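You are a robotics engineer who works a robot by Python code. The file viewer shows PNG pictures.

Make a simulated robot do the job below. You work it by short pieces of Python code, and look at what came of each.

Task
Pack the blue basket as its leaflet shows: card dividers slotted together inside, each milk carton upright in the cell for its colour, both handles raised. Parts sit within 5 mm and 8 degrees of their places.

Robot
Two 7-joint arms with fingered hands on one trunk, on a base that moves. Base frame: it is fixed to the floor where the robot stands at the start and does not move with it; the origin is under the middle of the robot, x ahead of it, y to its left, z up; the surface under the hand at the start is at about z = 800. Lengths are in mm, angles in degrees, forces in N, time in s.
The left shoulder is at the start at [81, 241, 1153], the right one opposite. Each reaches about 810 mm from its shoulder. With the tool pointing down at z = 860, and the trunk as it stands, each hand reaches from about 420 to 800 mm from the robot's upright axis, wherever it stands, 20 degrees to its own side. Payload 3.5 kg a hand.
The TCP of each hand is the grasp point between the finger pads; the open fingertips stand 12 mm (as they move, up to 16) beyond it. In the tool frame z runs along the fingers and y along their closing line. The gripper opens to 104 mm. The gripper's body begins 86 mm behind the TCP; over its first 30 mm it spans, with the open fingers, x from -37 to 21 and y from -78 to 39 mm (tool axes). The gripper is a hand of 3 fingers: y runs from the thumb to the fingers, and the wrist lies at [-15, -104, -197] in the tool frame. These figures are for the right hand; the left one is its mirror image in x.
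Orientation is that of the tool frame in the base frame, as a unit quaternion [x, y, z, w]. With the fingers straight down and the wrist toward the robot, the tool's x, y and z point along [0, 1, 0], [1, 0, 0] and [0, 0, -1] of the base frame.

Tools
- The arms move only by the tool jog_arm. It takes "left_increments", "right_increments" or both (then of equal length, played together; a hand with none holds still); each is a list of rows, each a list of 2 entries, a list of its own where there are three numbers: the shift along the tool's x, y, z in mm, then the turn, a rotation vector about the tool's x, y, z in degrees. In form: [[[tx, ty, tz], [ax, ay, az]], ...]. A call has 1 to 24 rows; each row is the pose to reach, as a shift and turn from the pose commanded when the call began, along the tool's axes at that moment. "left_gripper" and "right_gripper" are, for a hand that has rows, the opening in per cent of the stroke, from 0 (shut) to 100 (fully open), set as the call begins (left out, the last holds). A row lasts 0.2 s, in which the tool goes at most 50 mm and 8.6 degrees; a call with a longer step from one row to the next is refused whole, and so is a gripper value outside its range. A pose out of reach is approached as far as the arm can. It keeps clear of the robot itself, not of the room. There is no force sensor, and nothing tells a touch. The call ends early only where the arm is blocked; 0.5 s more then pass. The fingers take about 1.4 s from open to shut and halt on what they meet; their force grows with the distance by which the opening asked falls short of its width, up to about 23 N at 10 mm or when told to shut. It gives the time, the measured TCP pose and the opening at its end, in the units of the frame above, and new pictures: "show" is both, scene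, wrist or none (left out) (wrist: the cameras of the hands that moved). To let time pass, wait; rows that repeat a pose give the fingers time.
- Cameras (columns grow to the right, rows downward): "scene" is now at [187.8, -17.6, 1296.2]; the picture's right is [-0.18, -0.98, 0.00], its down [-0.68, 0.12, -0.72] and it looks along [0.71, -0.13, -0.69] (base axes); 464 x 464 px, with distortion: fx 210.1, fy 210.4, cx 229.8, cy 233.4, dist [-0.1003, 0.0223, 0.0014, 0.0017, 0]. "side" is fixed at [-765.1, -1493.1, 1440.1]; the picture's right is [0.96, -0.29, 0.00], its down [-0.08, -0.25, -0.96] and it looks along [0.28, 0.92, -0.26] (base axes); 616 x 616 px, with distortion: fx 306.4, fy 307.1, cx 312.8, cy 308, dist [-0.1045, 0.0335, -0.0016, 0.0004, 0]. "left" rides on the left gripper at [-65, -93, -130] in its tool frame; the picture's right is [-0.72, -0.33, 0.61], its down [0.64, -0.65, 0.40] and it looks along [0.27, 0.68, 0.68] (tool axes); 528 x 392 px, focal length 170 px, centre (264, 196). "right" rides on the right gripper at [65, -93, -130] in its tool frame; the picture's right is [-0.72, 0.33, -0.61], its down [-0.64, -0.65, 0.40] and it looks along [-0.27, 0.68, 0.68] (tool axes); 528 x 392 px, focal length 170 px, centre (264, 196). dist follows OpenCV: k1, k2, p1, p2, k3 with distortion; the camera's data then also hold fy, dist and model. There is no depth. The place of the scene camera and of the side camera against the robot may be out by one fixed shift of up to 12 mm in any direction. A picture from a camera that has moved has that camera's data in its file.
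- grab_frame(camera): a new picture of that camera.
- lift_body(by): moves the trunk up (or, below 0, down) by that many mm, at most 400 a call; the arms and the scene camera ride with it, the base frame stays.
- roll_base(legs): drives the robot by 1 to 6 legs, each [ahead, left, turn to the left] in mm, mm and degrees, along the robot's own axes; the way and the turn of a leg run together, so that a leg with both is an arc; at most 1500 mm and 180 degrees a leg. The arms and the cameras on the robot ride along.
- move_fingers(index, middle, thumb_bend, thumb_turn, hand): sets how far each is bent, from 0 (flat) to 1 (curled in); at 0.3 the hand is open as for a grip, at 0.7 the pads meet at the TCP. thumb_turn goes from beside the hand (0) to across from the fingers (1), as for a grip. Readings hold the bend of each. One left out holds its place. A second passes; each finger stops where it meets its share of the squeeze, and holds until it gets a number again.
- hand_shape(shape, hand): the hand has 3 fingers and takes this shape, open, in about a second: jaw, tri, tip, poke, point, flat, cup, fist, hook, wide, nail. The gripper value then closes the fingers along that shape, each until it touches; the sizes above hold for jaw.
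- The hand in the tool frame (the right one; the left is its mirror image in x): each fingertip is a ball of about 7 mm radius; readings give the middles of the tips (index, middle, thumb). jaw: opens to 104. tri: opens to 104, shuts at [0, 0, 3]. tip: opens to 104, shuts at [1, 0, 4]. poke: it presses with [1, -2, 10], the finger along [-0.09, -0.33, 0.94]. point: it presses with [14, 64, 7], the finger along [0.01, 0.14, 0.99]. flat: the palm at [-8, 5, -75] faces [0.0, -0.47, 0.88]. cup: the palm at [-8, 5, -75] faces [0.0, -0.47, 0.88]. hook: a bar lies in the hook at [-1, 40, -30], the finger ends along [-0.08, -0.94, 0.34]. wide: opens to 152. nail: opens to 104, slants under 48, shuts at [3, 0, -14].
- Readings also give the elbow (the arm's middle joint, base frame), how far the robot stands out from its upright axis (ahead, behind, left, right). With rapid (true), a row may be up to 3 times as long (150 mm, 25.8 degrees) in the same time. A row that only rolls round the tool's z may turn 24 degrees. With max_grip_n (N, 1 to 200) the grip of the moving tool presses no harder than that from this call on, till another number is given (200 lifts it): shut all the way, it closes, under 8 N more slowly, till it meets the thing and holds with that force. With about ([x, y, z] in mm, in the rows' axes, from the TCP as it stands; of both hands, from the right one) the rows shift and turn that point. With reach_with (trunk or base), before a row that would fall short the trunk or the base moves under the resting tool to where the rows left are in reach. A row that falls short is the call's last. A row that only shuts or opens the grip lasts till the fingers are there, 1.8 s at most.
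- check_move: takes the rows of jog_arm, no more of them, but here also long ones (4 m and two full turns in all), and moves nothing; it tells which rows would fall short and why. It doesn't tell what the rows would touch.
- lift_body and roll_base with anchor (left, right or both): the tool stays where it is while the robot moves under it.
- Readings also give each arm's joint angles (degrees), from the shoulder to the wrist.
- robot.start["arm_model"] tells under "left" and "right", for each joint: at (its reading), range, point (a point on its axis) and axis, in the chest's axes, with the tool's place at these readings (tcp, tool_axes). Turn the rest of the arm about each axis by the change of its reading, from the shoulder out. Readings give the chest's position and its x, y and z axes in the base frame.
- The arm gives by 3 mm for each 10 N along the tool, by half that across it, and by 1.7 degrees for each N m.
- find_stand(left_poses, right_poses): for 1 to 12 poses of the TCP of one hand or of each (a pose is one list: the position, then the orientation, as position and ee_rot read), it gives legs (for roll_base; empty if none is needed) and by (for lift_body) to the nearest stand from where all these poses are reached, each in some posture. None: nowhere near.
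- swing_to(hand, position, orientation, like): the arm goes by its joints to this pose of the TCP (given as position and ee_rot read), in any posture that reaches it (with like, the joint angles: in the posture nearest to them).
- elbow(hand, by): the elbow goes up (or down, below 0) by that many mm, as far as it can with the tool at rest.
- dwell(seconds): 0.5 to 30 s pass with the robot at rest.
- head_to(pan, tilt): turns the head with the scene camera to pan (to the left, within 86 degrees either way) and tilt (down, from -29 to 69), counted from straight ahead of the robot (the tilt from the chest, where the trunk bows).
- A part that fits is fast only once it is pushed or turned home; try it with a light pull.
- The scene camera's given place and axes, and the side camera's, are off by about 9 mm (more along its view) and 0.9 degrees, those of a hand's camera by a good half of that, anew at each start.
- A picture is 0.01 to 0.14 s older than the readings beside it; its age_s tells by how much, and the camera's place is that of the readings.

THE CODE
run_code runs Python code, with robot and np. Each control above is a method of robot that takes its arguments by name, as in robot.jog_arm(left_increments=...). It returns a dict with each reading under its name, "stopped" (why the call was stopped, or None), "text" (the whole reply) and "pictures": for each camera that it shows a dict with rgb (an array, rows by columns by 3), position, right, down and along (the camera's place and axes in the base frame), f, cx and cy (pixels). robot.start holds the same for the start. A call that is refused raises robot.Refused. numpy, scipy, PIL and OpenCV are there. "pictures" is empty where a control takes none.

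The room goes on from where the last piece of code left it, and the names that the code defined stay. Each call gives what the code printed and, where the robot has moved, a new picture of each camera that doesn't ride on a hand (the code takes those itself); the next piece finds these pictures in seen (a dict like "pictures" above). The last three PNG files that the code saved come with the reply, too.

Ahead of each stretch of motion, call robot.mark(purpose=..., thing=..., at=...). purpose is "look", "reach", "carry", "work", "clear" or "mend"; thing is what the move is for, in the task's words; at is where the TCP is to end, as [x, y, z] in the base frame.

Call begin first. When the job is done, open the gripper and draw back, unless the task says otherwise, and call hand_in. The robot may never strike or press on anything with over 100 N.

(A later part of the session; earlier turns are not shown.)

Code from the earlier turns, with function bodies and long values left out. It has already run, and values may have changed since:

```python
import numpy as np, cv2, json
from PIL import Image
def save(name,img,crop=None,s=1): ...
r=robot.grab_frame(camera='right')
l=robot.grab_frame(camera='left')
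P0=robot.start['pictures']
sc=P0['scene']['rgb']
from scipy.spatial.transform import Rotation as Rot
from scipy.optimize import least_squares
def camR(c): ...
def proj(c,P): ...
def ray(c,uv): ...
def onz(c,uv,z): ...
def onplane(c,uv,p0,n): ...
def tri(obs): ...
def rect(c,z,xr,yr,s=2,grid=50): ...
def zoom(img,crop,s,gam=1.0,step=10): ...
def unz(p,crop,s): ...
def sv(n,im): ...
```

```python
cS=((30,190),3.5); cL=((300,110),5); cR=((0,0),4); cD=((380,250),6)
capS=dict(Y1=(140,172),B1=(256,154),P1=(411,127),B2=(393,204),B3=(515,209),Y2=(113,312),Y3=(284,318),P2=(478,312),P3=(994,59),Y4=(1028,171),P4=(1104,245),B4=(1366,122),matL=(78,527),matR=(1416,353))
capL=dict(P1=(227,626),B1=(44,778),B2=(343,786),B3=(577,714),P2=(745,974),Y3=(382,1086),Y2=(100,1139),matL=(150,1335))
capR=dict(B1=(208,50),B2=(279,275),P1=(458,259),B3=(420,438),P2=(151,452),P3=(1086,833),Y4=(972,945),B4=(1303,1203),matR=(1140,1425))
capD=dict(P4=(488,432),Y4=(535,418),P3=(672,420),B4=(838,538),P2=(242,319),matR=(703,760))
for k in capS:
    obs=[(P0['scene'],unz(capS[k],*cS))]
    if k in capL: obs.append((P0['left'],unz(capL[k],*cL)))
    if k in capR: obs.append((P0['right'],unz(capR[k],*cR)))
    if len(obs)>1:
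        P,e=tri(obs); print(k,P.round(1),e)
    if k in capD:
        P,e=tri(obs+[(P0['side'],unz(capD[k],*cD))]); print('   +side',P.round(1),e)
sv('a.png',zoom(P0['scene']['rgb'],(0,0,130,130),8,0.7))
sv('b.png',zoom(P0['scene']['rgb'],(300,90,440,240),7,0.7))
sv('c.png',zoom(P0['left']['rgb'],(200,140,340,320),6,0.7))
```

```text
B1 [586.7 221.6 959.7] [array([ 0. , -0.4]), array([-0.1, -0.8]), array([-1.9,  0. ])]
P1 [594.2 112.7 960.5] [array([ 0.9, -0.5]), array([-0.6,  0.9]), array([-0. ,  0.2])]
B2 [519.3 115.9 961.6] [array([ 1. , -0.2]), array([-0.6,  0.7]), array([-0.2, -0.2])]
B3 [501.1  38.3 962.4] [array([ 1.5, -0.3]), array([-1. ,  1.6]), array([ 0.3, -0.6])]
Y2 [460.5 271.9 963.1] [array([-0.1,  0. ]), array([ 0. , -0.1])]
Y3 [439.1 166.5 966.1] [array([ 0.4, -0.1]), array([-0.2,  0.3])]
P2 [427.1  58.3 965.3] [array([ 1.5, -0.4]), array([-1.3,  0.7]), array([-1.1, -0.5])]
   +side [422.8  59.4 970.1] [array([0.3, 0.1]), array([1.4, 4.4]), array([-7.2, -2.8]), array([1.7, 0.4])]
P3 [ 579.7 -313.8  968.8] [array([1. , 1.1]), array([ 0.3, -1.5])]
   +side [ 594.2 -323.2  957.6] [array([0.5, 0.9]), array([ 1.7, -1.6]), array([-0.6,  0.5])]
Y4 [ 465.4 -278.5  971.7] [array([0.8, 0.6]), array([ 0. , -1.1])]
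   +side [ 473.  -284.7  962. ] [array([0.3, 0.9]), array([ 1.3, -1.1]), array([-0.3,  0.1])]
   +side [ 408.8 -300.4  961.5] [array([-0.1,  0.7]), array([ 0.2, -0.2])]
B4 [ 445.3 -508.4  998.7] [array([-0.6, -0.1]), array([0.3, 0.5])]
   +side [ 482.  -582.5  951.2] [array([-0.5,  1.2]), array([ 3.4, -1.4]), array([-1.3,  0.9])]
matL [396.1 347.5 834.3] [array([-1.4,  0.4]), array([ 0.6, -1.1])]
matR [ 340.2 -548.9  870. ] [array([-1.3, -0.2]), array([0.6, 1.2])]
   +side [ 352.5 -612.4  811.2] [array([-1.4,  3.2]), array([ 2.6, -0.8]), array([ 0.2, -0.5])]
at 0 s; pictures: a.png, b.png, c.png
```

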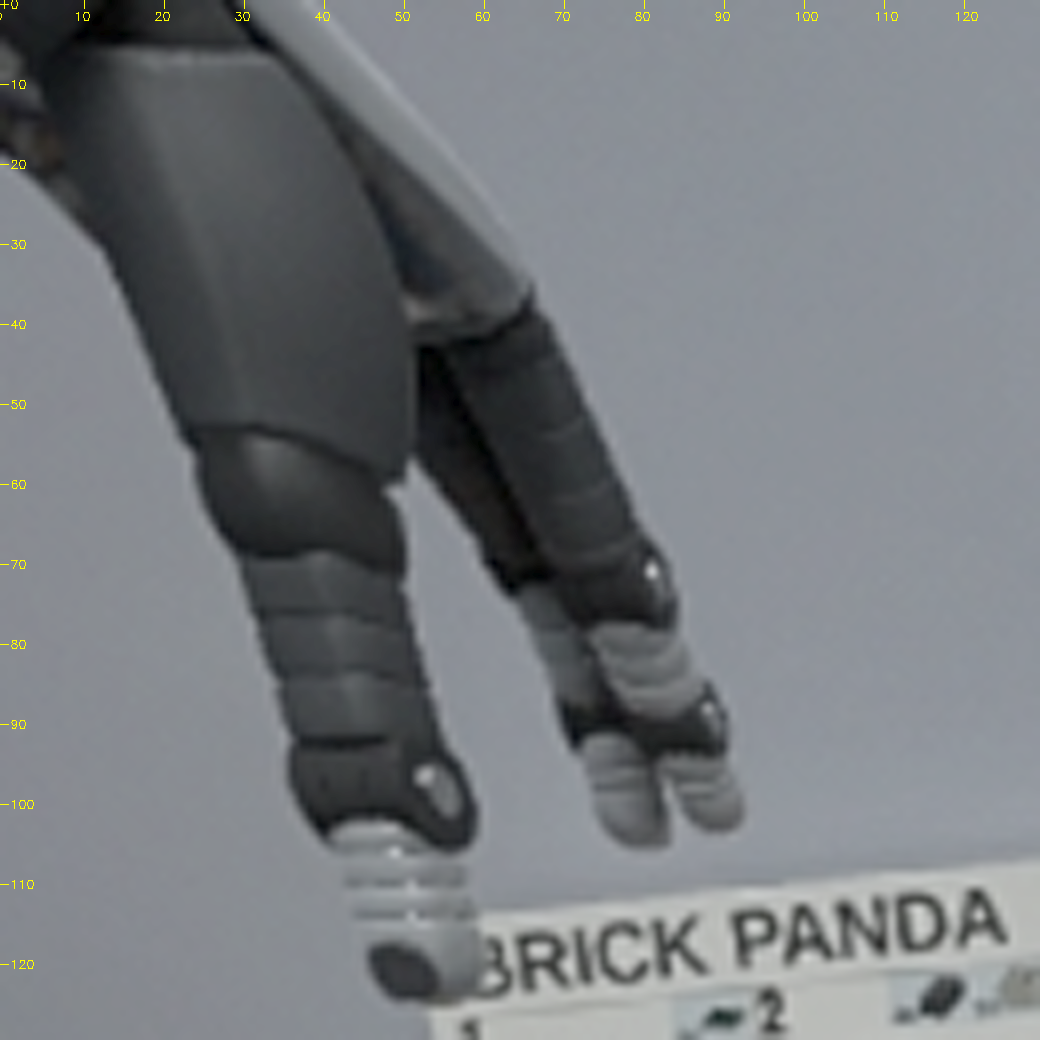

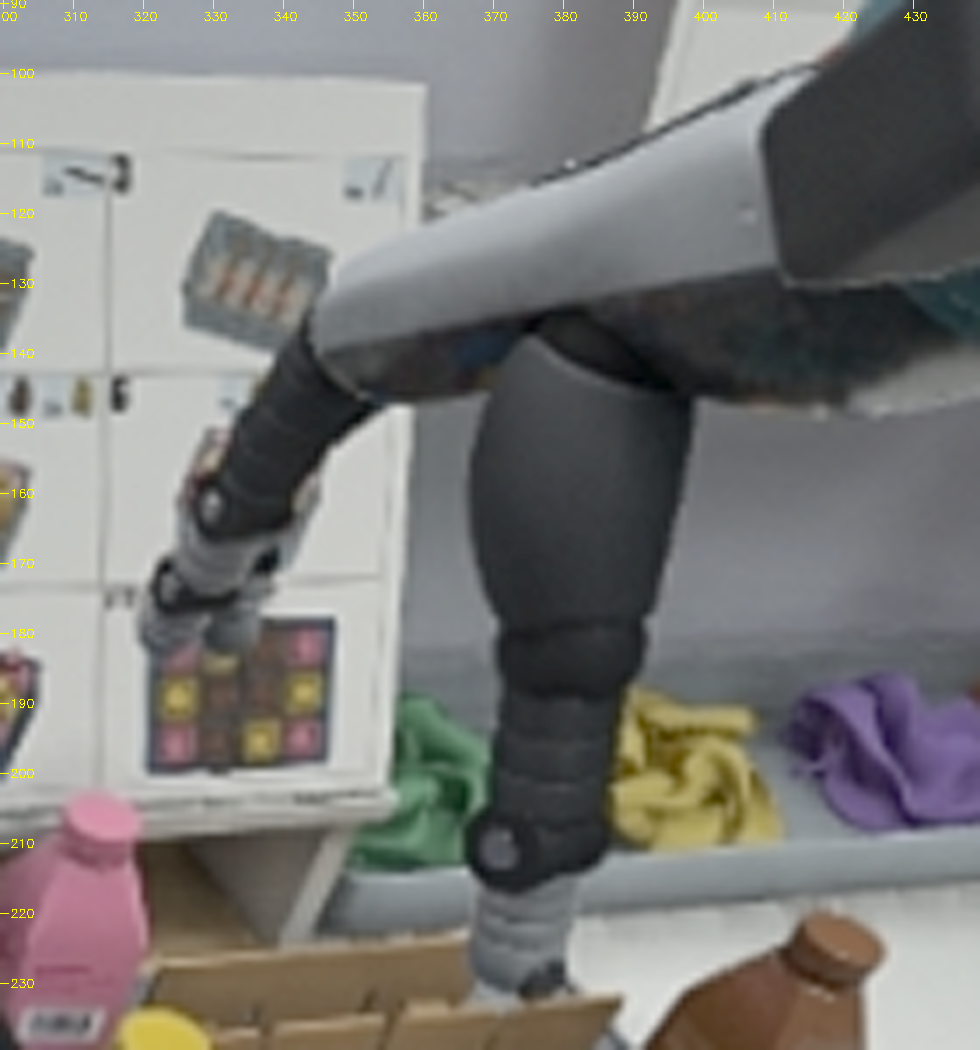

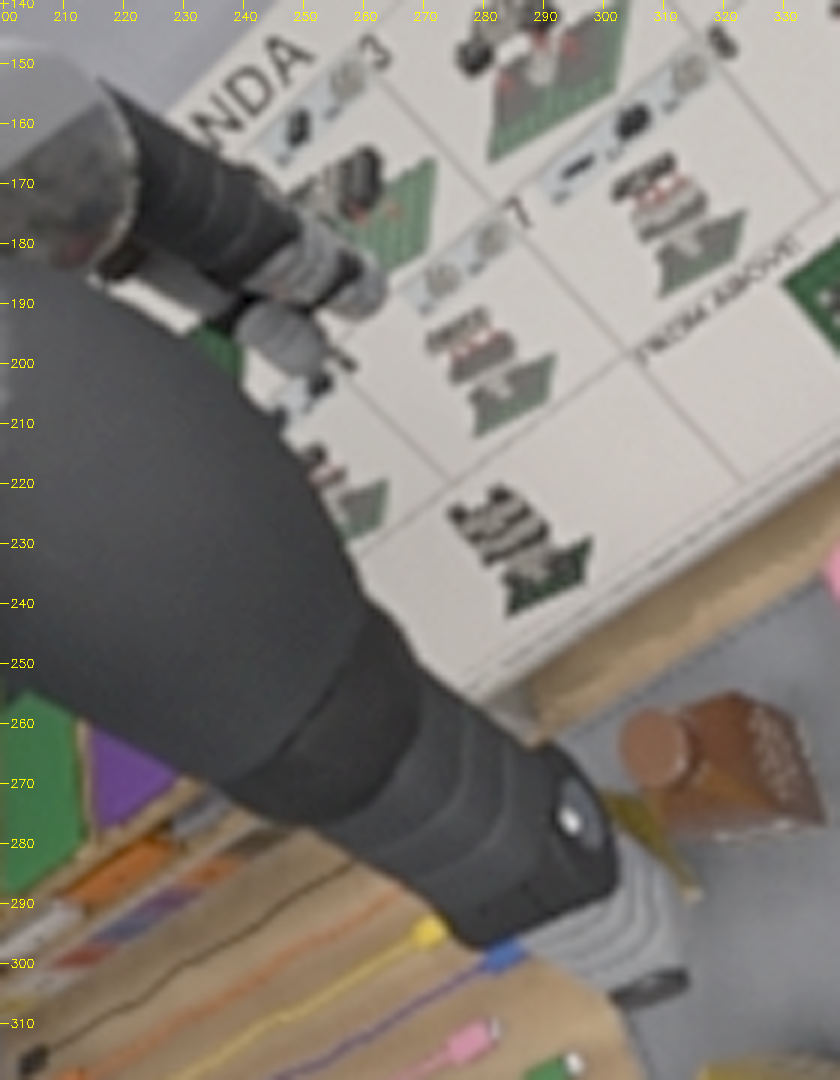

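```python
# leaflet plane from corners
pts=[]
for obs in [
 [(P0['scene'],unz((58,76),(210,90),7)),(P0['right'],unz((1173,180),*cR)),(P0['left'],(671/2-.25,94/2-.25)),(P0['side'],unz((672,112),*cD))],
 [(P0['scene'],unz((100,838),(210,90),7)),(P0['right'],unz((838,555),*cR)),(P0['left'],unz((530,272),*cL))],
 [(P0['scene'],unz((1057,86),(210,90),7)),(P0['side'],unz((1062,190),*cD))],
 [(P0['scene'],unz((1018,790),(210,90),7)),(P0['side'],unz((872,508),*cD))],
 [(P0['scene'],(209,102.3)),(P0['right'],unz((1143,137),*cR)),(P0['left'],(653/2-.25,122/2-.25))]]:
    P,e=tri(obs); print(P.round(1),e); pts.append(P)
pts=np.array(pts); c0=pts.mean(0); u,s,vt=np.linalg.svd(pts-c0); n=vt[2]*np.sign(vt[2][2]); print(n,(pts-c0)@n)
ex=np.cross([0,0,1],n); ex/=np.linalg.norm(ex); ey=np.cross(ex,n)
print(ex,ey)
def rectp(c,o,ex,ey,ur,vr,s=1):
    U,V=np.meshgrid(np.arange(ur[0],ur[1],1/s),np.arange(vr[0],vr[1],1/s))
    Pw=o+U[...,None]*ex+V[...,None]*ey
    uv=proj(c,Pw).astype(np.float32)
    return cv2.remap(c['rgb'],uv[...,0],uv[...,1],cv2.INTER_CUBIC),Pw
LF=(c0,ex,ey)
sv('a.png',np.vstack([rectp(P0[k],*LF,(-650,350),(-150,220),1)[0] for k in P0]))
```

```text
[ 794.1  -98.9 1187.4] [array([ 1.6, -1.7]), array([ 2.5, -6.2]), array([-0.1,  2.8]), array([-0.2,  1.8])]
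[655.9 -89.  933.6] [array([1.6, 0.4]), array([ 1. , -1.4]), array([-1. ,  2.2])]
[ 782.2 -507.2 1185.7] [array([ 0.6, -2.4]), array([-0.4,  1.3])]
[ 637.9 -497.3  928.5] [array([ 0.3, -1.2]), array([-0.5,  0.6])]
[ 797.3  -75.8 1179.9] [array([ 1.6, -0.3]), array([ 0.6, -1.5]), array([-0.9,  3.1])]
[-0.87211389  0.03165291  0.48827805] [ 2.94687176 -0.13225245 -0.32875572  0.17816515 -2.66402874]
[-0.03627059 -0.99934201  0.        ] [-0.48795676  0.01771013 -0.87268812]
at 0 s; pictures: a.png
```

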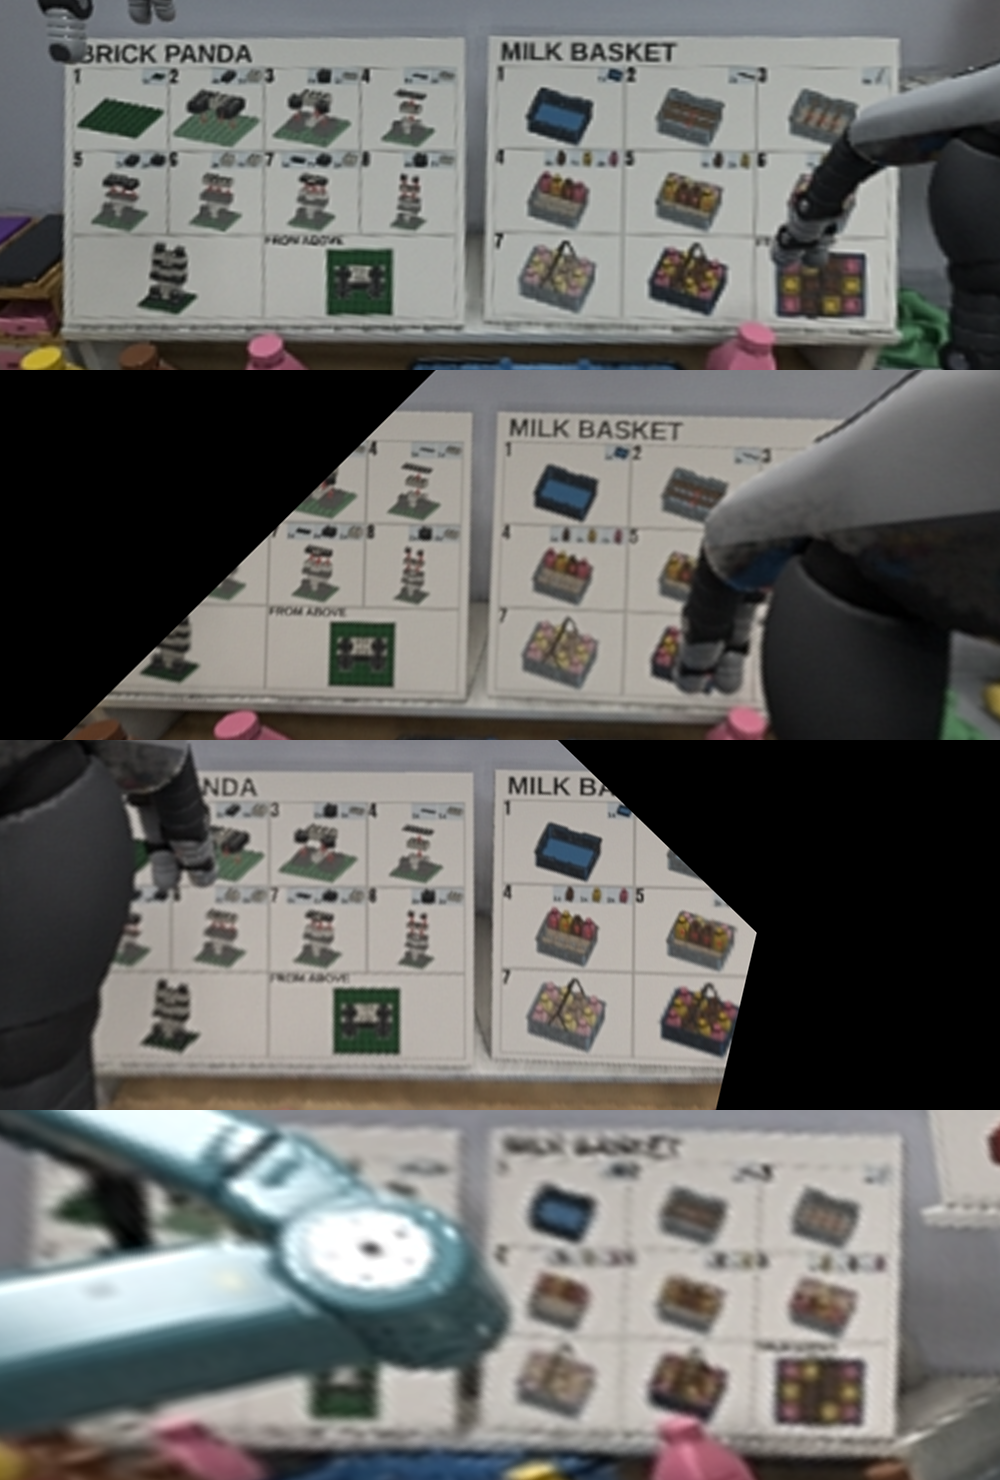

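```python
VIEWS={}
def addview(name,cam,c): 
    c=dict(c); c['cam']=cam; VIEWS[name]=c; return c
for k in P0: addview(k+'0',k,P0[k])
CORR={k:np.zeros(6) for k in ['scene','left','right','side']}   # camera-frame shift mm, rotvec deg
VC={}
def corrcam(c,d):
    R=camR(c); c2=dict(c); c2['position']=np.array(c['position'])+d[:3]@R
    R2=Rot.from_rotvec(np.radians(d[3:6])).as_matrix().T@R
    c2['right'],c2['down'],c2['along']=R2; return c2
def V(name): 
    c=VIEWS[name]; return corrcam(c,CORR[c['cam']]+VC.get(name,np.zeros(6)))
OBS={}  # landmark -> {view:(uv,sigma)}
def addobs(k,v,uv,s=0.5): OBS.setdefault(k,{})[v]=(np.array(uv,float),s)
for k in capS: addobs(k,'scene0',unz(capS[k],*cS))
for k in capL: addobs(k,'left0',unz(capL[k],*cL))
for k in capR: addobs(k,'right0',unz(capR[k],*cR))
for k in capD: addobs(k,'side0',unz(capD[k],*cD))
ref,refP=rectp(P0['scene'],*LF,(-650,350),(-150,220),1)
LP=[(120,115),(215,112),(312,118),(412,125),(120,205),(218,205),(312,205),(410,205),(168,280),(360,282),(305,243),(560,115),(690,115),(557,200),(688,200),(557,275),(688,278),(530,52),(590,52),(650,52),(225,55),(170,55),(590,160),(725,160),(610,78),(745,78),(815,112),(835,290),(875,80)]
def gray(im): return cv2.cvtColor(im,cv2.COLOR_RGB2GRAY).astype(np.float32)
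def subpix(r):
    _,mx,_,(x,y)=cv2.minMaxLoc(r)
    if x<1 or y<1 or x>=r.shape[1]-1 or y>=r.shape[0]-1: return x,y,-1
    dx=(r[y,x-1]-r[y,x+1])/(2*(r[y,x-1]-2*r[y,x]+r[y,x+1])); dy=(r[y-1,x]-r[y+1,x])/(2*(r[y-1,x]-2*r[y,x]+r[y+1,x]))
    return x+dx,y+dy,mx
def matchleaf(name,search=18,h=26,thr=0.88):
    c=V(name); g0=gray(ref); n=0
    for i,(u,v) in enumerate(LP):
        k='L%d'%i
        if k in PTS: o=PTS[k]
        else: o=refP[v,u]
        uv0=proj(c,o)
        if not(8<uv0[0]<c['rgb'].shape[1]-8 and 8<uv0[1]<c['rgb'].shape[0]-8): continue
        im,Pw=rectp(c,o,LF[1],LF[2],(-h-search,h+search+1),(-h-search,h+search+1))
        t=cv2.GaussianBlur(g0,(0,0),1)[v-h:v+h+1,u-h:u+h+1]
        r=cv2.matchTemplate(cv2.GaussianBlur(gray(im),(0,0),1.2),t,cv2.TM_CCOEFF_NORMED)
        x,y,m=subpix(r)
        if m>thr:
            addobs(k,name,proj(c,o+(x-search)*LF[1]+(y-search)*LF[2]),0.25); n+=1
        elif k in OBS: OBS[k].pop(name,None)
    return n
PTS={}
for i,(u,v) in enumerate(LP): addobs('L%d'%i,'scene0',proj(P0['scene'],refP[v,u]),0.25)
for nm in ['left0','right0','side0']: print(nm,matchleaf(nm))
def toolpose(r,hand): return np.array(r[hand+'_position'],float),Rot.from_quat(r[hand+'_ee_rot']).as_matrix()
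def tips(r,hand):
    p,R=toolpose(r,hand); return p+np.array(r[hand+'_fingertips'])@R.T
def drawpts(im,c,Ps,crop,s,col=(255,0,0),rad=None):
    for P in Ps:
        uv=proj(c,P); x=(uv[0]-crop[0]+.5)*s-.5; y=(uv[1]-crop[1]+.5)*s-.5
        if abs(x)>1e4 or abs(y)>1e4: continue
        cv2.circle(im,(int(round(x)),int(round(y))),2,col,-1)
        if rad:
            dz=(np.array(P)-c['position'])@c['along']; cv2.circle(im,(int(round(x)),int(round(y))),int(rad*c['f']/dz*s),col,1)
    return im
T0=np.vstack([tips(robot.start,'left'),tips(robot.start,'right')])
ims=[]
for nm,crop in [('scene0',(30,70,110,140)),('scene0',(310,170,390,240)),('left0',(235,170,325,320)),('right0',(210,170,300,320))]:
    ims.append(drawpts(zoom(VIEWS[nm]['rgb'],crop,8,0.7),V(nm),T0,crop,8,rad=7))
sv('a.png',np.hstack(ims[:2])); sv('b.png',np.hstack(ims[2:]))
```

```text
left0 15
right0 15
side0 9
at 0 s; pictures: a.png, b.png
```

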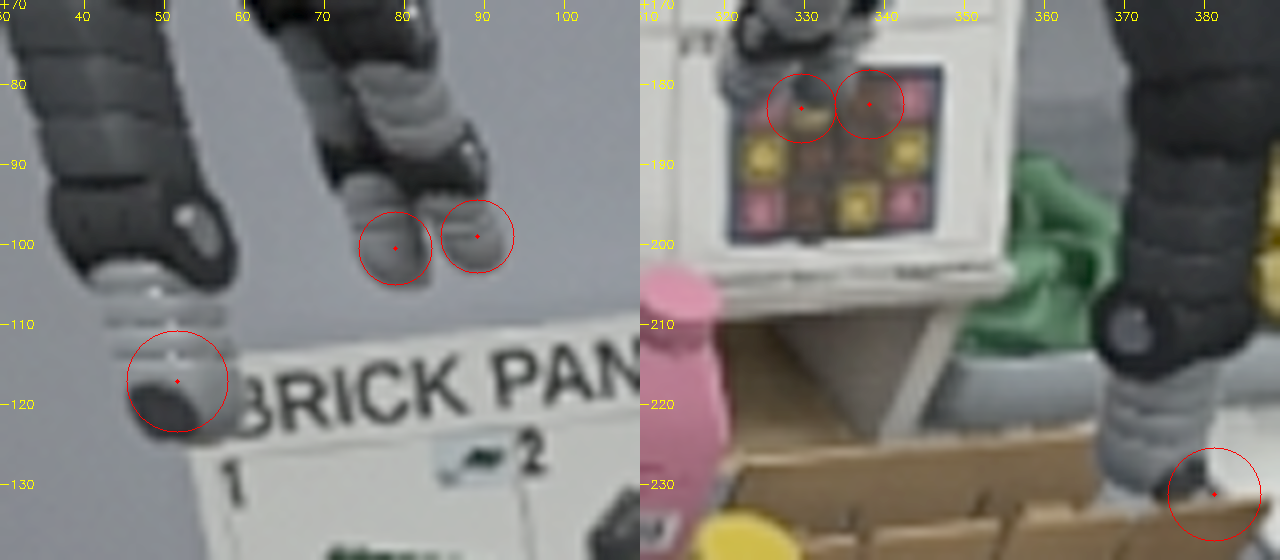

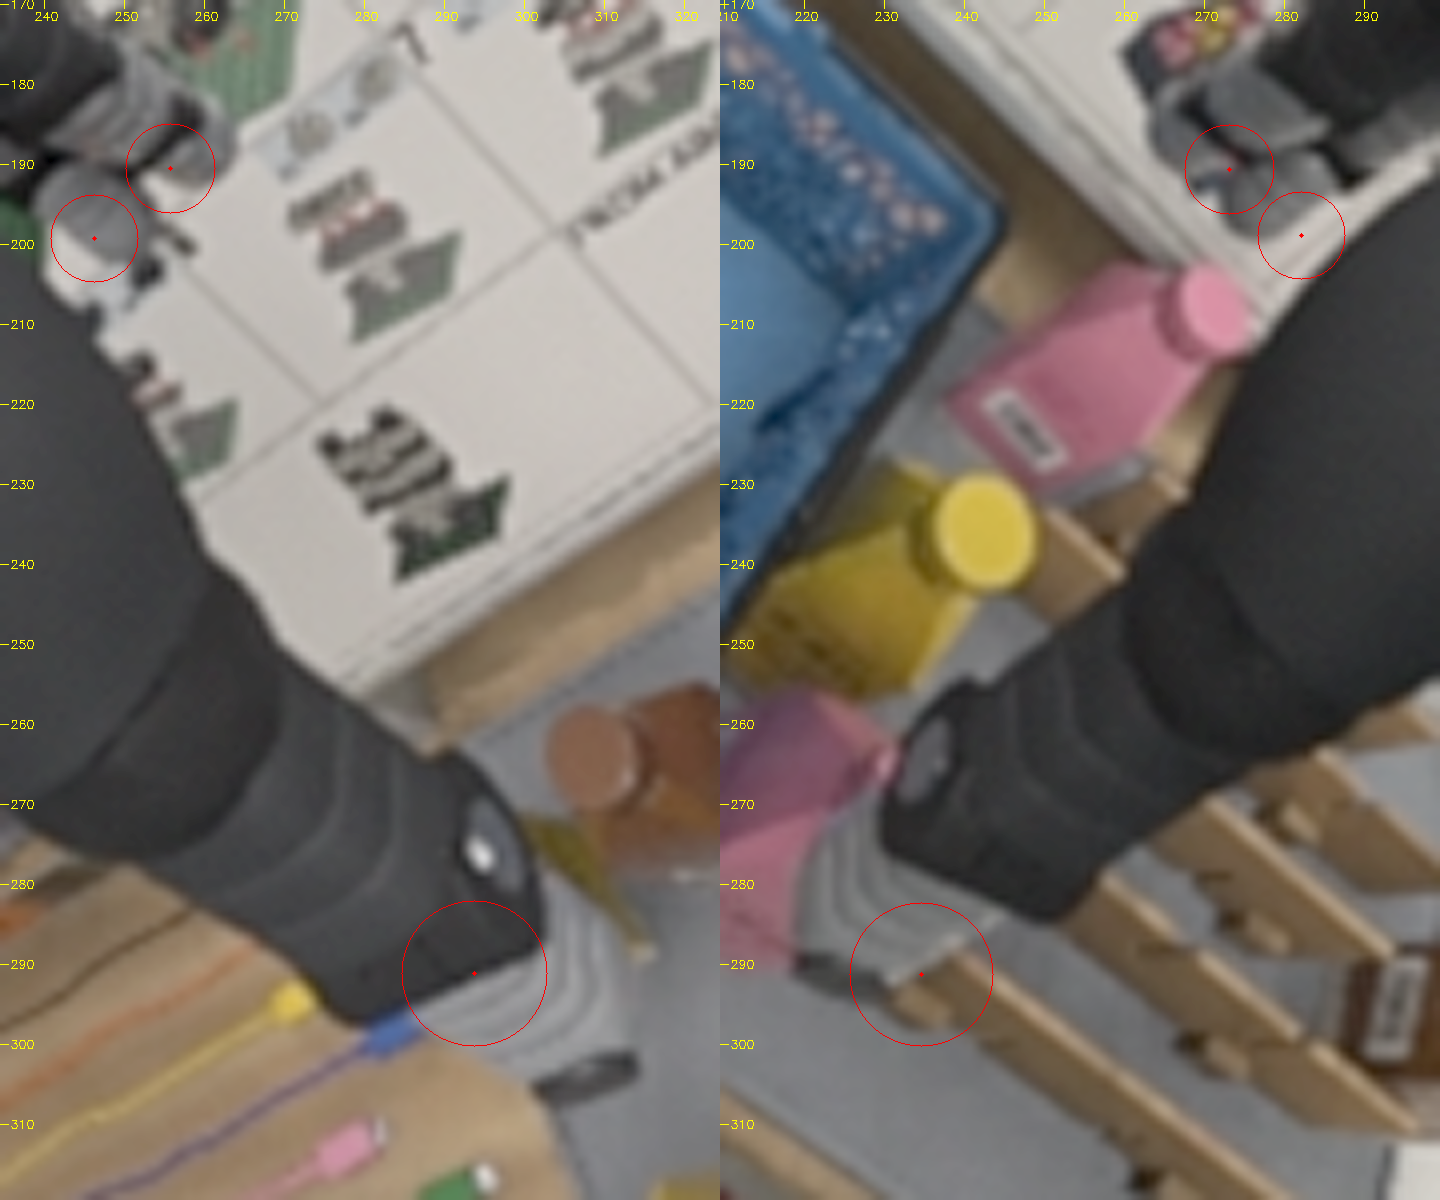

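```python
KNOWN=[]
for P,uv in zip(T0,[(88.3,99.2),(78.5,101),(52.3,118),(324,178.5),(332.7,178),(373.5,227)]): KNOWN.append(('scene0',P,np.array(uv),1.0))
for P,uv in zip(T0[:3],[(258.5,187.5),(248.5,197),(304.5,296)]): KNOWN.append(('left0',P,np.array(uv),2.0))
for P,uv in zip(T0[3:],[(268.5,186.5),(277,194),(228,283)]): KNOWN.append(('right0',P,np.array(uv),2.0))
CAPS=['Y1','B1','P1','B2','B3','Y2','Y3','P2','P3','Y4','P4','B4']
PRI=dict(scene=[6,6,9,.6,.6,.6],side=[8,8,10,.6,.6,.6],left=[3.5,3.5,5,.35,.35,.35],right=[3.5,3.5,5,.35,.35,.35])
GROUPS={'cap':CAPS,'mat':['matL','matR']}
GZ={'cap':960.,'mat':825.}
from scipy.sparse import lil_matrix
def BA(verbose=True,vs=(0.4,0.06)):
    global LF
    cams=list(CORR); vn=[v for v in VIEWS if any(v in o for o in OBS.values())]
    grp={k:g for g in GROUPS for k in GROUPS[g]}
    ks=[k for k in OBS if len(OBS[k])>=2 or (k in grp and len(OBS[k])>=1)]
    for k in ks:
        if k not in PTS:
            if k in grp: v=list(OBS[k])[0]; PTS[k]=onz(V(v),OBS[k][v][0],GZ[grp[k]])
            else: PTS[k]=tri([(V(v),o[0]) for v,o in OBS[k].items()])[0]
    gs=list(GROUPS)
    x0=np.concatenate([CORR[c] for c in cams]+[VC.get(v,np.zeros(6)) for v in vn]+[[GZ[g] for g in gs]]+[PTS[k] for k in ks])
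    n1=6*len(cams); n2=n1+6*len(vn); n3=n2+len(gs)
    byv={v:[(i,OBS[k][v]) for i,k in enumerate(ks) if v in OBS[k]] for v in vn}
    byv={v:(np.array([a for a,b in l],int),np.array([b[0] for a,b in l]).reshape(-1,2),np.array([b[1] for a,b in l])) for v,l in byv.items()}
    li=[i for i,k in enumerate(ks) if k[0]=='L' and k[1:].isdigit()]
    def f(x,det=False):
        cc={c:x[6*i:6*i+6] for i,c in enumerate(cams)}; Pp=x[n3:].reshape(-1,3); r=[]; D={}
        cv={}
        for j,v in enumerate(vn):
            d=x[n1+6*j:n1+6*j+6]; cv[v]=corrcam(VIEWS[v],cc[VIEWS[v]['cam']]+d)
            idx,uv,s=byv[v]
            if len(idx):
                e=proj(cv[v],Pp[idx])-uv; r.append((e/s[:,None]).ravel()); D[v]=(np.sqrt((e**2).mean()),[(ks[i],ee.round(1)) for i,ee in zip(idx,e) if np.abs(ee).max()>0.9])
            r.append(d/np.array([vs[0]]*3+[vs[1]]*3))
        for v,P,uv,s in KNOWN:
            e=proj(cv[v],P)-uv; r.append(e/s)
            if det: print('  known',v,e.round(1))
        for c in cams: r.append(cc[c]/PRI[c])
        r.append(np.array([(Pp[i,2]-x[n2+gs.index(grp[k])])/0.3 for i,k in enumerate(ks) if k in grp]))
        L=Pp[li]-Pp[li].mean(0); nn=np.linalg.svd(L,full_matrices=False)[2][2]; nn=nn*np.sign(nn[2]); r.append(L@nn/0.3)
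        if det: return D,nn,Pp[li].mean(0)
        return np.concatenate(r)
    res=least_squares(f,x0,loss='soft_l1',f_scale=1.5,x_scale='jac',max_nfev=40)
    x=res.x
    for i,c in enumerate(cams): CORR[c]=x[6*i:6*i+6]
    for j,v in enumerate(vn): VC[v]=x[n1+6*j:n1+6*j+6]
    for j,g in enumerate(gs): GZ[g]=x[n2+j]
    for i,k in enumerate(ks): PTS[k]=x[n3+3*i:n3+3*i+3]
    sd=np.sqrt(np.diag(np.linalg.pinv(res.jac.T@res.jac)))
    D,nn,cc=f(x,True); ex=np.cross([0,0,1],nn); ex/=np.linalg.norm(ex); LF=(cc,ex,np.cross(ex,nn))
    if verbose:
        for i,c in enumerate(cams): print(c,CORR[c].round(2),'sd',sd[6*i:6*i+6].round(2))
        for v in D: print(v,round(D[v][0],2),D[v][1],VC[v].round(2))
        print(GZ,sd[n2:n3].round(1),'leaf n',nn.round(4),'yaw',np.degrees(np.arctan2(-nn[1],-nn[0])))
        for i,k in enumerate(ks):
            if i not in li: print(k,PTS[k].round(1),sd[n3+3*i:n3+3*i+3].round(1))
np.set_printoptions(suppress=True,linewidth=200)
BA()
```

```text
known scene0 [-0.3  0.2]
  known scene0 [-0.7 -0.1]
  known scene0 [-0.4 -0.4]
  known scene0 [0.4 1.4]
  known scene0 [0.  1.4]
  known scene0 [ 0.2 -0.9]
  known left0 [0.6 0.1]
  known left0 [ 0.6 -0.1]
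  known left0 [-0.9 -2.6]
  known right0 [-0.4  0.7]
  known right0 [-0.1  1.5]
  known right0 [-0.1  0.2]
scene [ 3.56  3.66 -7.67 -0.33  0.17  0.47] sd [1.95 1.48 1.02 0.24 0.23 0.14]
left [-4.44  6.08  9.9   0.82  0.03  0.39] sd [1.14 1.31 1.25 0.25 0.21 0.17]
right [ 3.85  3.15 -3.74 -0.35  0.62 -0.53] sd [1.28 1.34 1.45 0.22 0.23 0.14]
side [ 3.68  5.99 -7.46 -0.49  0.17  0.11] sd [6.65 7.32 8.79 0.21 0.22 0.3 ]
scene0 0.18 [] [ 0.01  0.02 -0.01 -0.    0.    0.  ]
right0 0.16 [] [ 0.04  0.04 -0.02 -0.01  0.01 -0.01]
left0 0.26 [('B1', array([ 0.4, -1.2]))] [-0.04  0.05  0.04  0.01  0.    0.01]
side0 0.25 [] [ 0.01  0.01 -0.01 -0.    0.    0.  ]
{'cap': np.float64(942.7940122593196), 'mat': np.float64(800.2338434036994)} [2. 3.] leaf n [-0.865   0.0487  0.4994] yaw -3.2218297930502158
Y1 [596.6 315.7 942.8] [3.1 2.9 2. ]
B1 [600.5 231.3 942.7] [2.4 1.9 2. ]
P1 [607.7 119.  942.8] [2.2 1.4 2. ]
B2 [530.  123.6 942.8] [1.8 1.3 2. ]
B3 [510.9  42.5 942.8] [1.7 1.  2. ]
Y2 [471.2 288.4 942.8] [1.9 2.1 2. ]
Y3 [448.2 178.8 942.8] [1.7 1.5 2. ]
P2 [433.9  65.1 942.9] [1.5 1.1 2. ]
P3 [ 602.2 -340.3  942.8] [2.6 2.  2. ]
Y4 [ 479.5 -302.5  942.8] [1.9 1.7 2. ]
P4 [ 409.9 -319.5  942.8] [1.9 2.1 2. ]
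B4 [ 479.5 -604.8  942.7] [2.5 3.5 2. ]
matL [405.3 373.1 800.2] [2.4 3.  3. ]
matR [ 346.5 -637.   800.2] [2.6 3.6 3. ]
at 0 s; pictures: none, as the robot has not moved
```

```python
cZ=((290,195),8)
for k,s_,r_,d_ in [('D1',(968,580),(1143,1295),(682,622)),('D2',(955,472),(1187,1245),(760,628)),('D3',(800,388),(1176,1158),None),('D4',(793,300),(1212,1124),None)]:
    obs=[(V('scene0'),unz(s_,*cZ)),(V('right0'),unz(r_,*cR))]
    if d_: obs.append((V('side0'),unz(d_,*cD)))
    P,e=tri(obs); print(k,P.round(1),e)
cB=((185,205),8)
for k,s_,r_,l_ in [('hFL',(383,150),(795,607),(690,328)),('hFR',(596,130),(885,695),(878,208)),('hNL',(477,600),(537,797),None),('hNR',(742,572),(677,905),None),('cFL',(120,180),(677,503),(490,458)),('cNL',(140,650),(345,652),(1010,882)),('cFR',(843,117),(980,787),None),('cNR',(1047,535),(812,1017),None),('floorFR',(785,315),(903,838),(1055,216)),('floorFL',(165,372),(645,610),(560,510))]:
    obs=[(V('scene0'),unz(s_,*cB)),(V('right0'),unz(r_,*cR))]
    if l_: obs.append((V('left0'),unz(l_,*cL)))
    P,e=tri(obs); print(k,P.round(1),e)
sv('a.png',np.vstack([rect(V('scene0'),860,(360,640),(-640,-260),3),rect(V('right0'),860,(360,640),(-640,-260),3)]))
sv('b.png',np.hstack([np.vstack([rect(V(v),z,(410,680),(-300,40),2) for v in ['scene0','right0','left0']]) for z in [803,895]]))
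```

```text
D1 [ 399.7 -553.   864.8] [array([-0. ,  0.1]), array([ 0.1, -0.1]), array([-0.,  0.])]
D2 [ 442.2 -585.6  865.7] [array([-0.3, -0.3]), array([0.7, 0. ]), array([-0.5,  0.3])]
D3 [ 488.1 -555.9  866.3] [array([ 0., -0.]), array([-0., -0.])]
D4 [ 526.5 -582.3  870.5] [array([-0., -0.]), array([-0.,  0.])]
hFL [ 608.1 -104.7  913.5] [array([-0.4, -0.3]), array([0.5, 0.4]), array([0.2, 0.5])]
hFR [ 606.4 -180.8  909.8] [array([-0.5,  0.2]), array([0.5, 0.1]), array([0.6, 0.1])]
hNL [424.5 -96.2 910.1] [array([0.2, 0.2]), array([ 0.1, -0.3])]
hNR [ 421.6 -171.5  906.5] [array([0.2, 0.2]), array([ 0. , -0.3])]
cFL [612.7 -15.8 909.8] [array([ 0.4, -0.1]), array([ 0.3, -0.2]), array([-0.3,  0.7])]
cNL [425.7  -7.5 913. ] [array([ 1.4, -0.7]), array([-1.4, -0. ]), array([-1.9,  0.5])]
cFR [ 588.3 -265.3  920.1] [array([-0.3, -0.5]), array([-0.2,  0.5])]
cNR [ 408.8 -253.6  919.6] [array([-0.1, -0.1]), array([-0. ,  0.1])]
floorFR [ 594.8 -265.   809.2] [array([-0.6,  0.1]), array([0.6, 0.1]), array([0.6, 0.2])]
floorFL [597.4 -28.8 828.3] [array([ 2.4, -1. ]), array([ 1. , -0.7]), array([-1.4,  3.5])]
at 0 s; pictures: a.png, b.png
```

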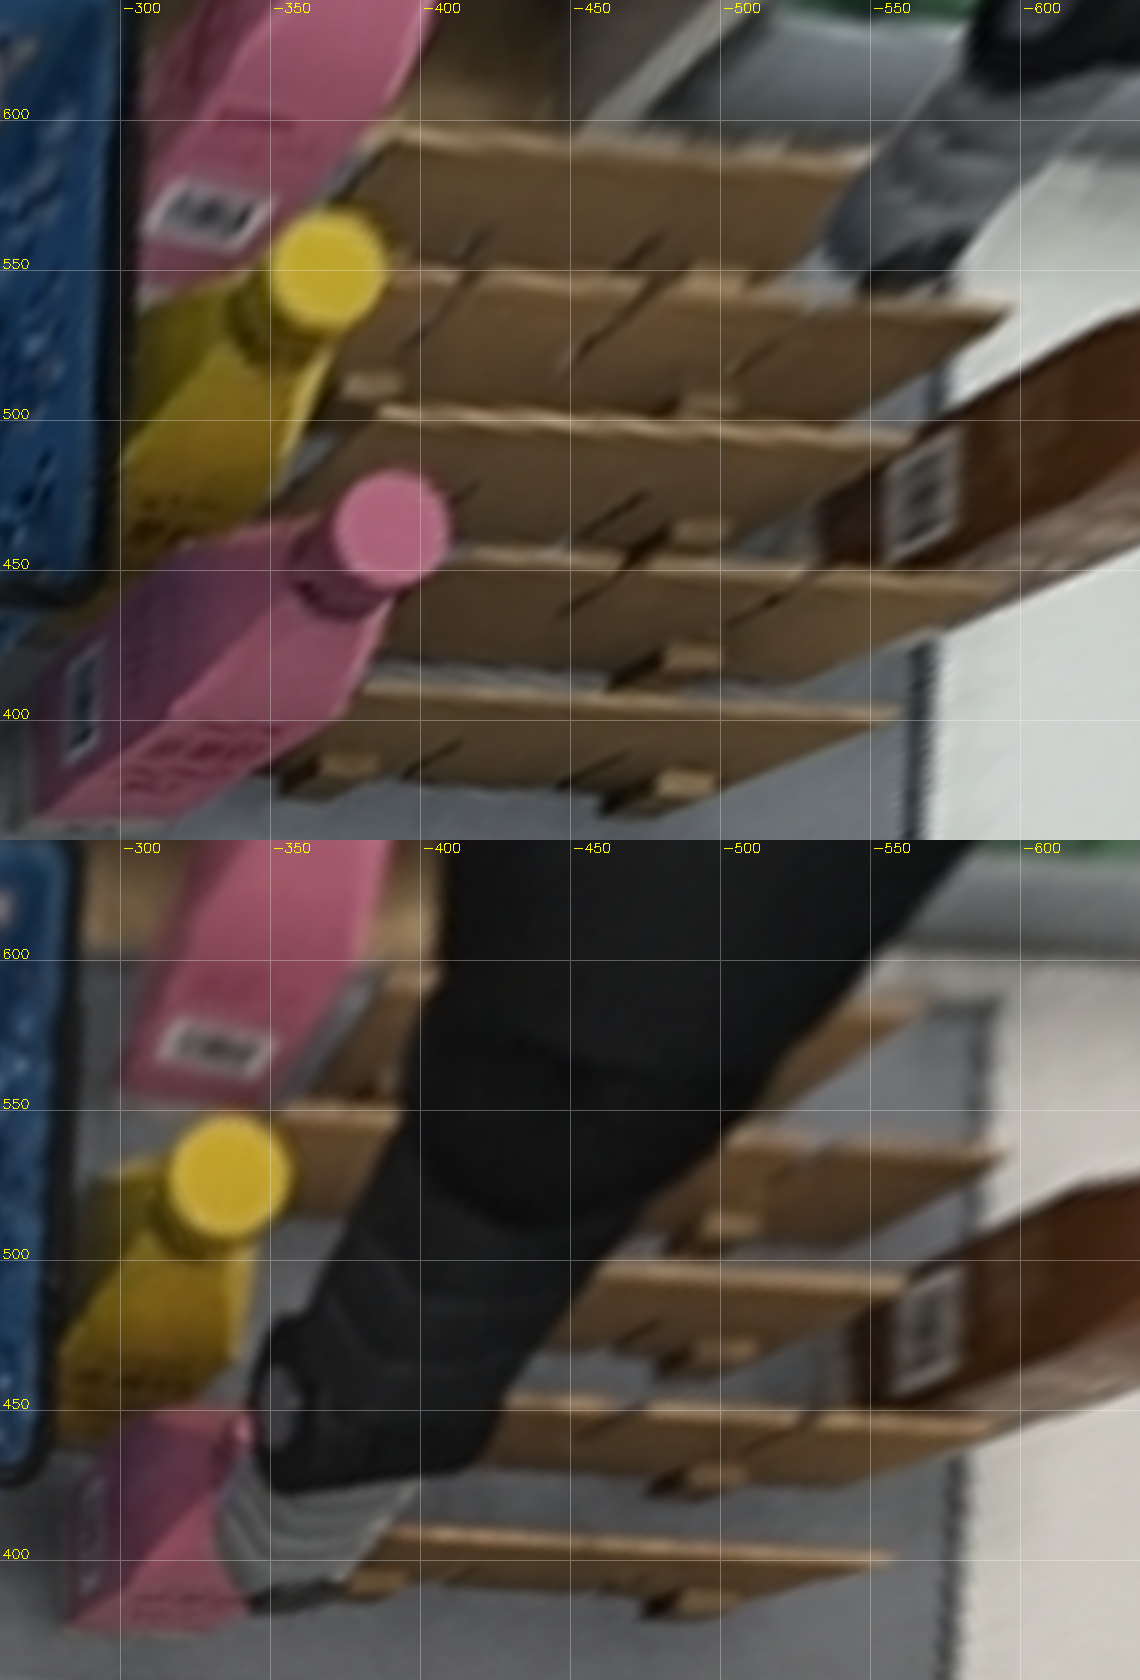

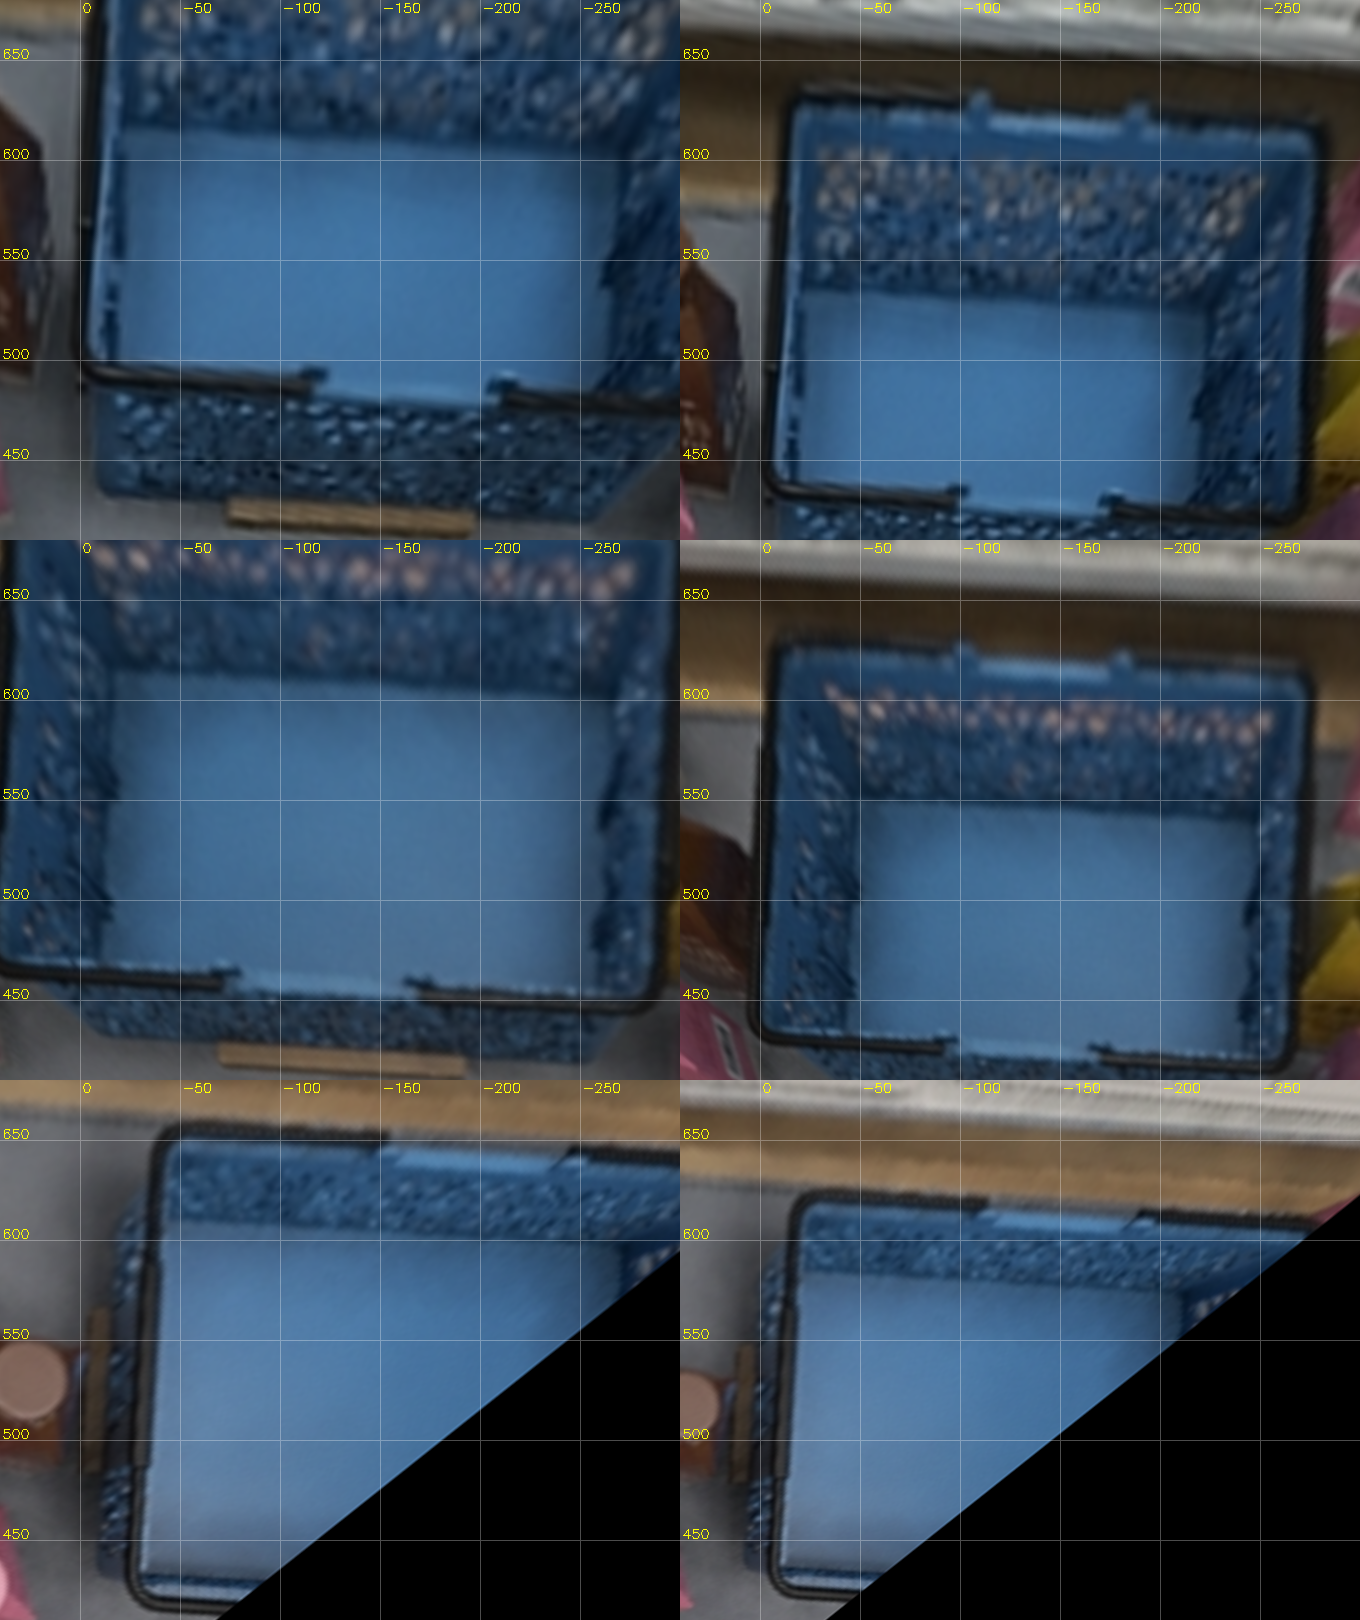

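```python
R0=np.array([[0,1,0],[1,0,0],[0,0,-1.]])
def Rz(a): return Rot.from_euler('z',a,degrees=True).as_matrix()
def Rx(a): return Rot.from_euler('x',a,degrees=True).as_matrix()
def Ry(a): return Rot.from_euler('y',a,degrees=True).as_matrix()
def RT(yaw): return Rz(yaw)@R0
CMD={h:(np.array(robot.start[h+'_position'],float),R0.copy()) for h in ['left','right']}
LAST=robot.start
def relrow(base,p,R):
    return [(base[1].T@(np.array(p,float)-base[0])).round(3).tolist(),np.degrees(Rot.from_matrix(base[1].T@R).as_rotvec()).round(3).tolist()]
def chk(hand,poses):
    r=robot.check_move(**{hand+'_increments':[relrow(CMD[hand],p,R) for p,R in poses]}); return r['text']
Y0=-3.3
print(chk('right',[((541,-467,960),RT(Y0)),((541,-467,855),RT(Y0)),((541,-467,1030),RT(Y0)),((545,-140,1030),RT(Y0)),((545,-140,860),RT(Y0)),((545,-140,980),RT(Y0)),((450,-467,980),RT(Y0)),((450,-467,855),RT(Y0)),((450,-467,1030),RT(Y0)),((485,-136,1030),RT(Y0)),((485,-136,860),RT(Y0))]))
for yy in [87,-93]:
  print(yy,chk('right',[((406,-465,960),RT(Y0)),((406,-465,855),RT(Y0)),((406,-465,1030),RT(Y0)),((515,-198,1030),RT(yy)),((515,-198,860),RT(yy)),((515,-198,1000),RT(yy)),((515,-78,1000),RT(yy)),((515,-78,860),RT(yy)),((515,-78,1000),RT(yy)),((583,-472,980),RT(Y0)),((583,-472,855),RT(Y0))]))
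```

```text
every row is in reach
right fingertips at the last pose, as now bent (base frame): [[543.0, -133.0, 857.0], [543.0, -150.0, 856.0], [426.0, -132.0, 858.0]]
87 every row is in reach
right fingertips at the last pose, as now bent (base frame): [[641.0, -469.0, 852.0], [641.0, -486.0, 851.0], [524.0, -468.0, 853.0]]
-93 every row is in reach
right fingertips at the last pose, as now bent (base frame): [[641.0, -469.0, 852.0], [641.0, -486.0, 851.0], [524.0, -468.0, 853.0]]
at 0 s; pictures: scene, side
```

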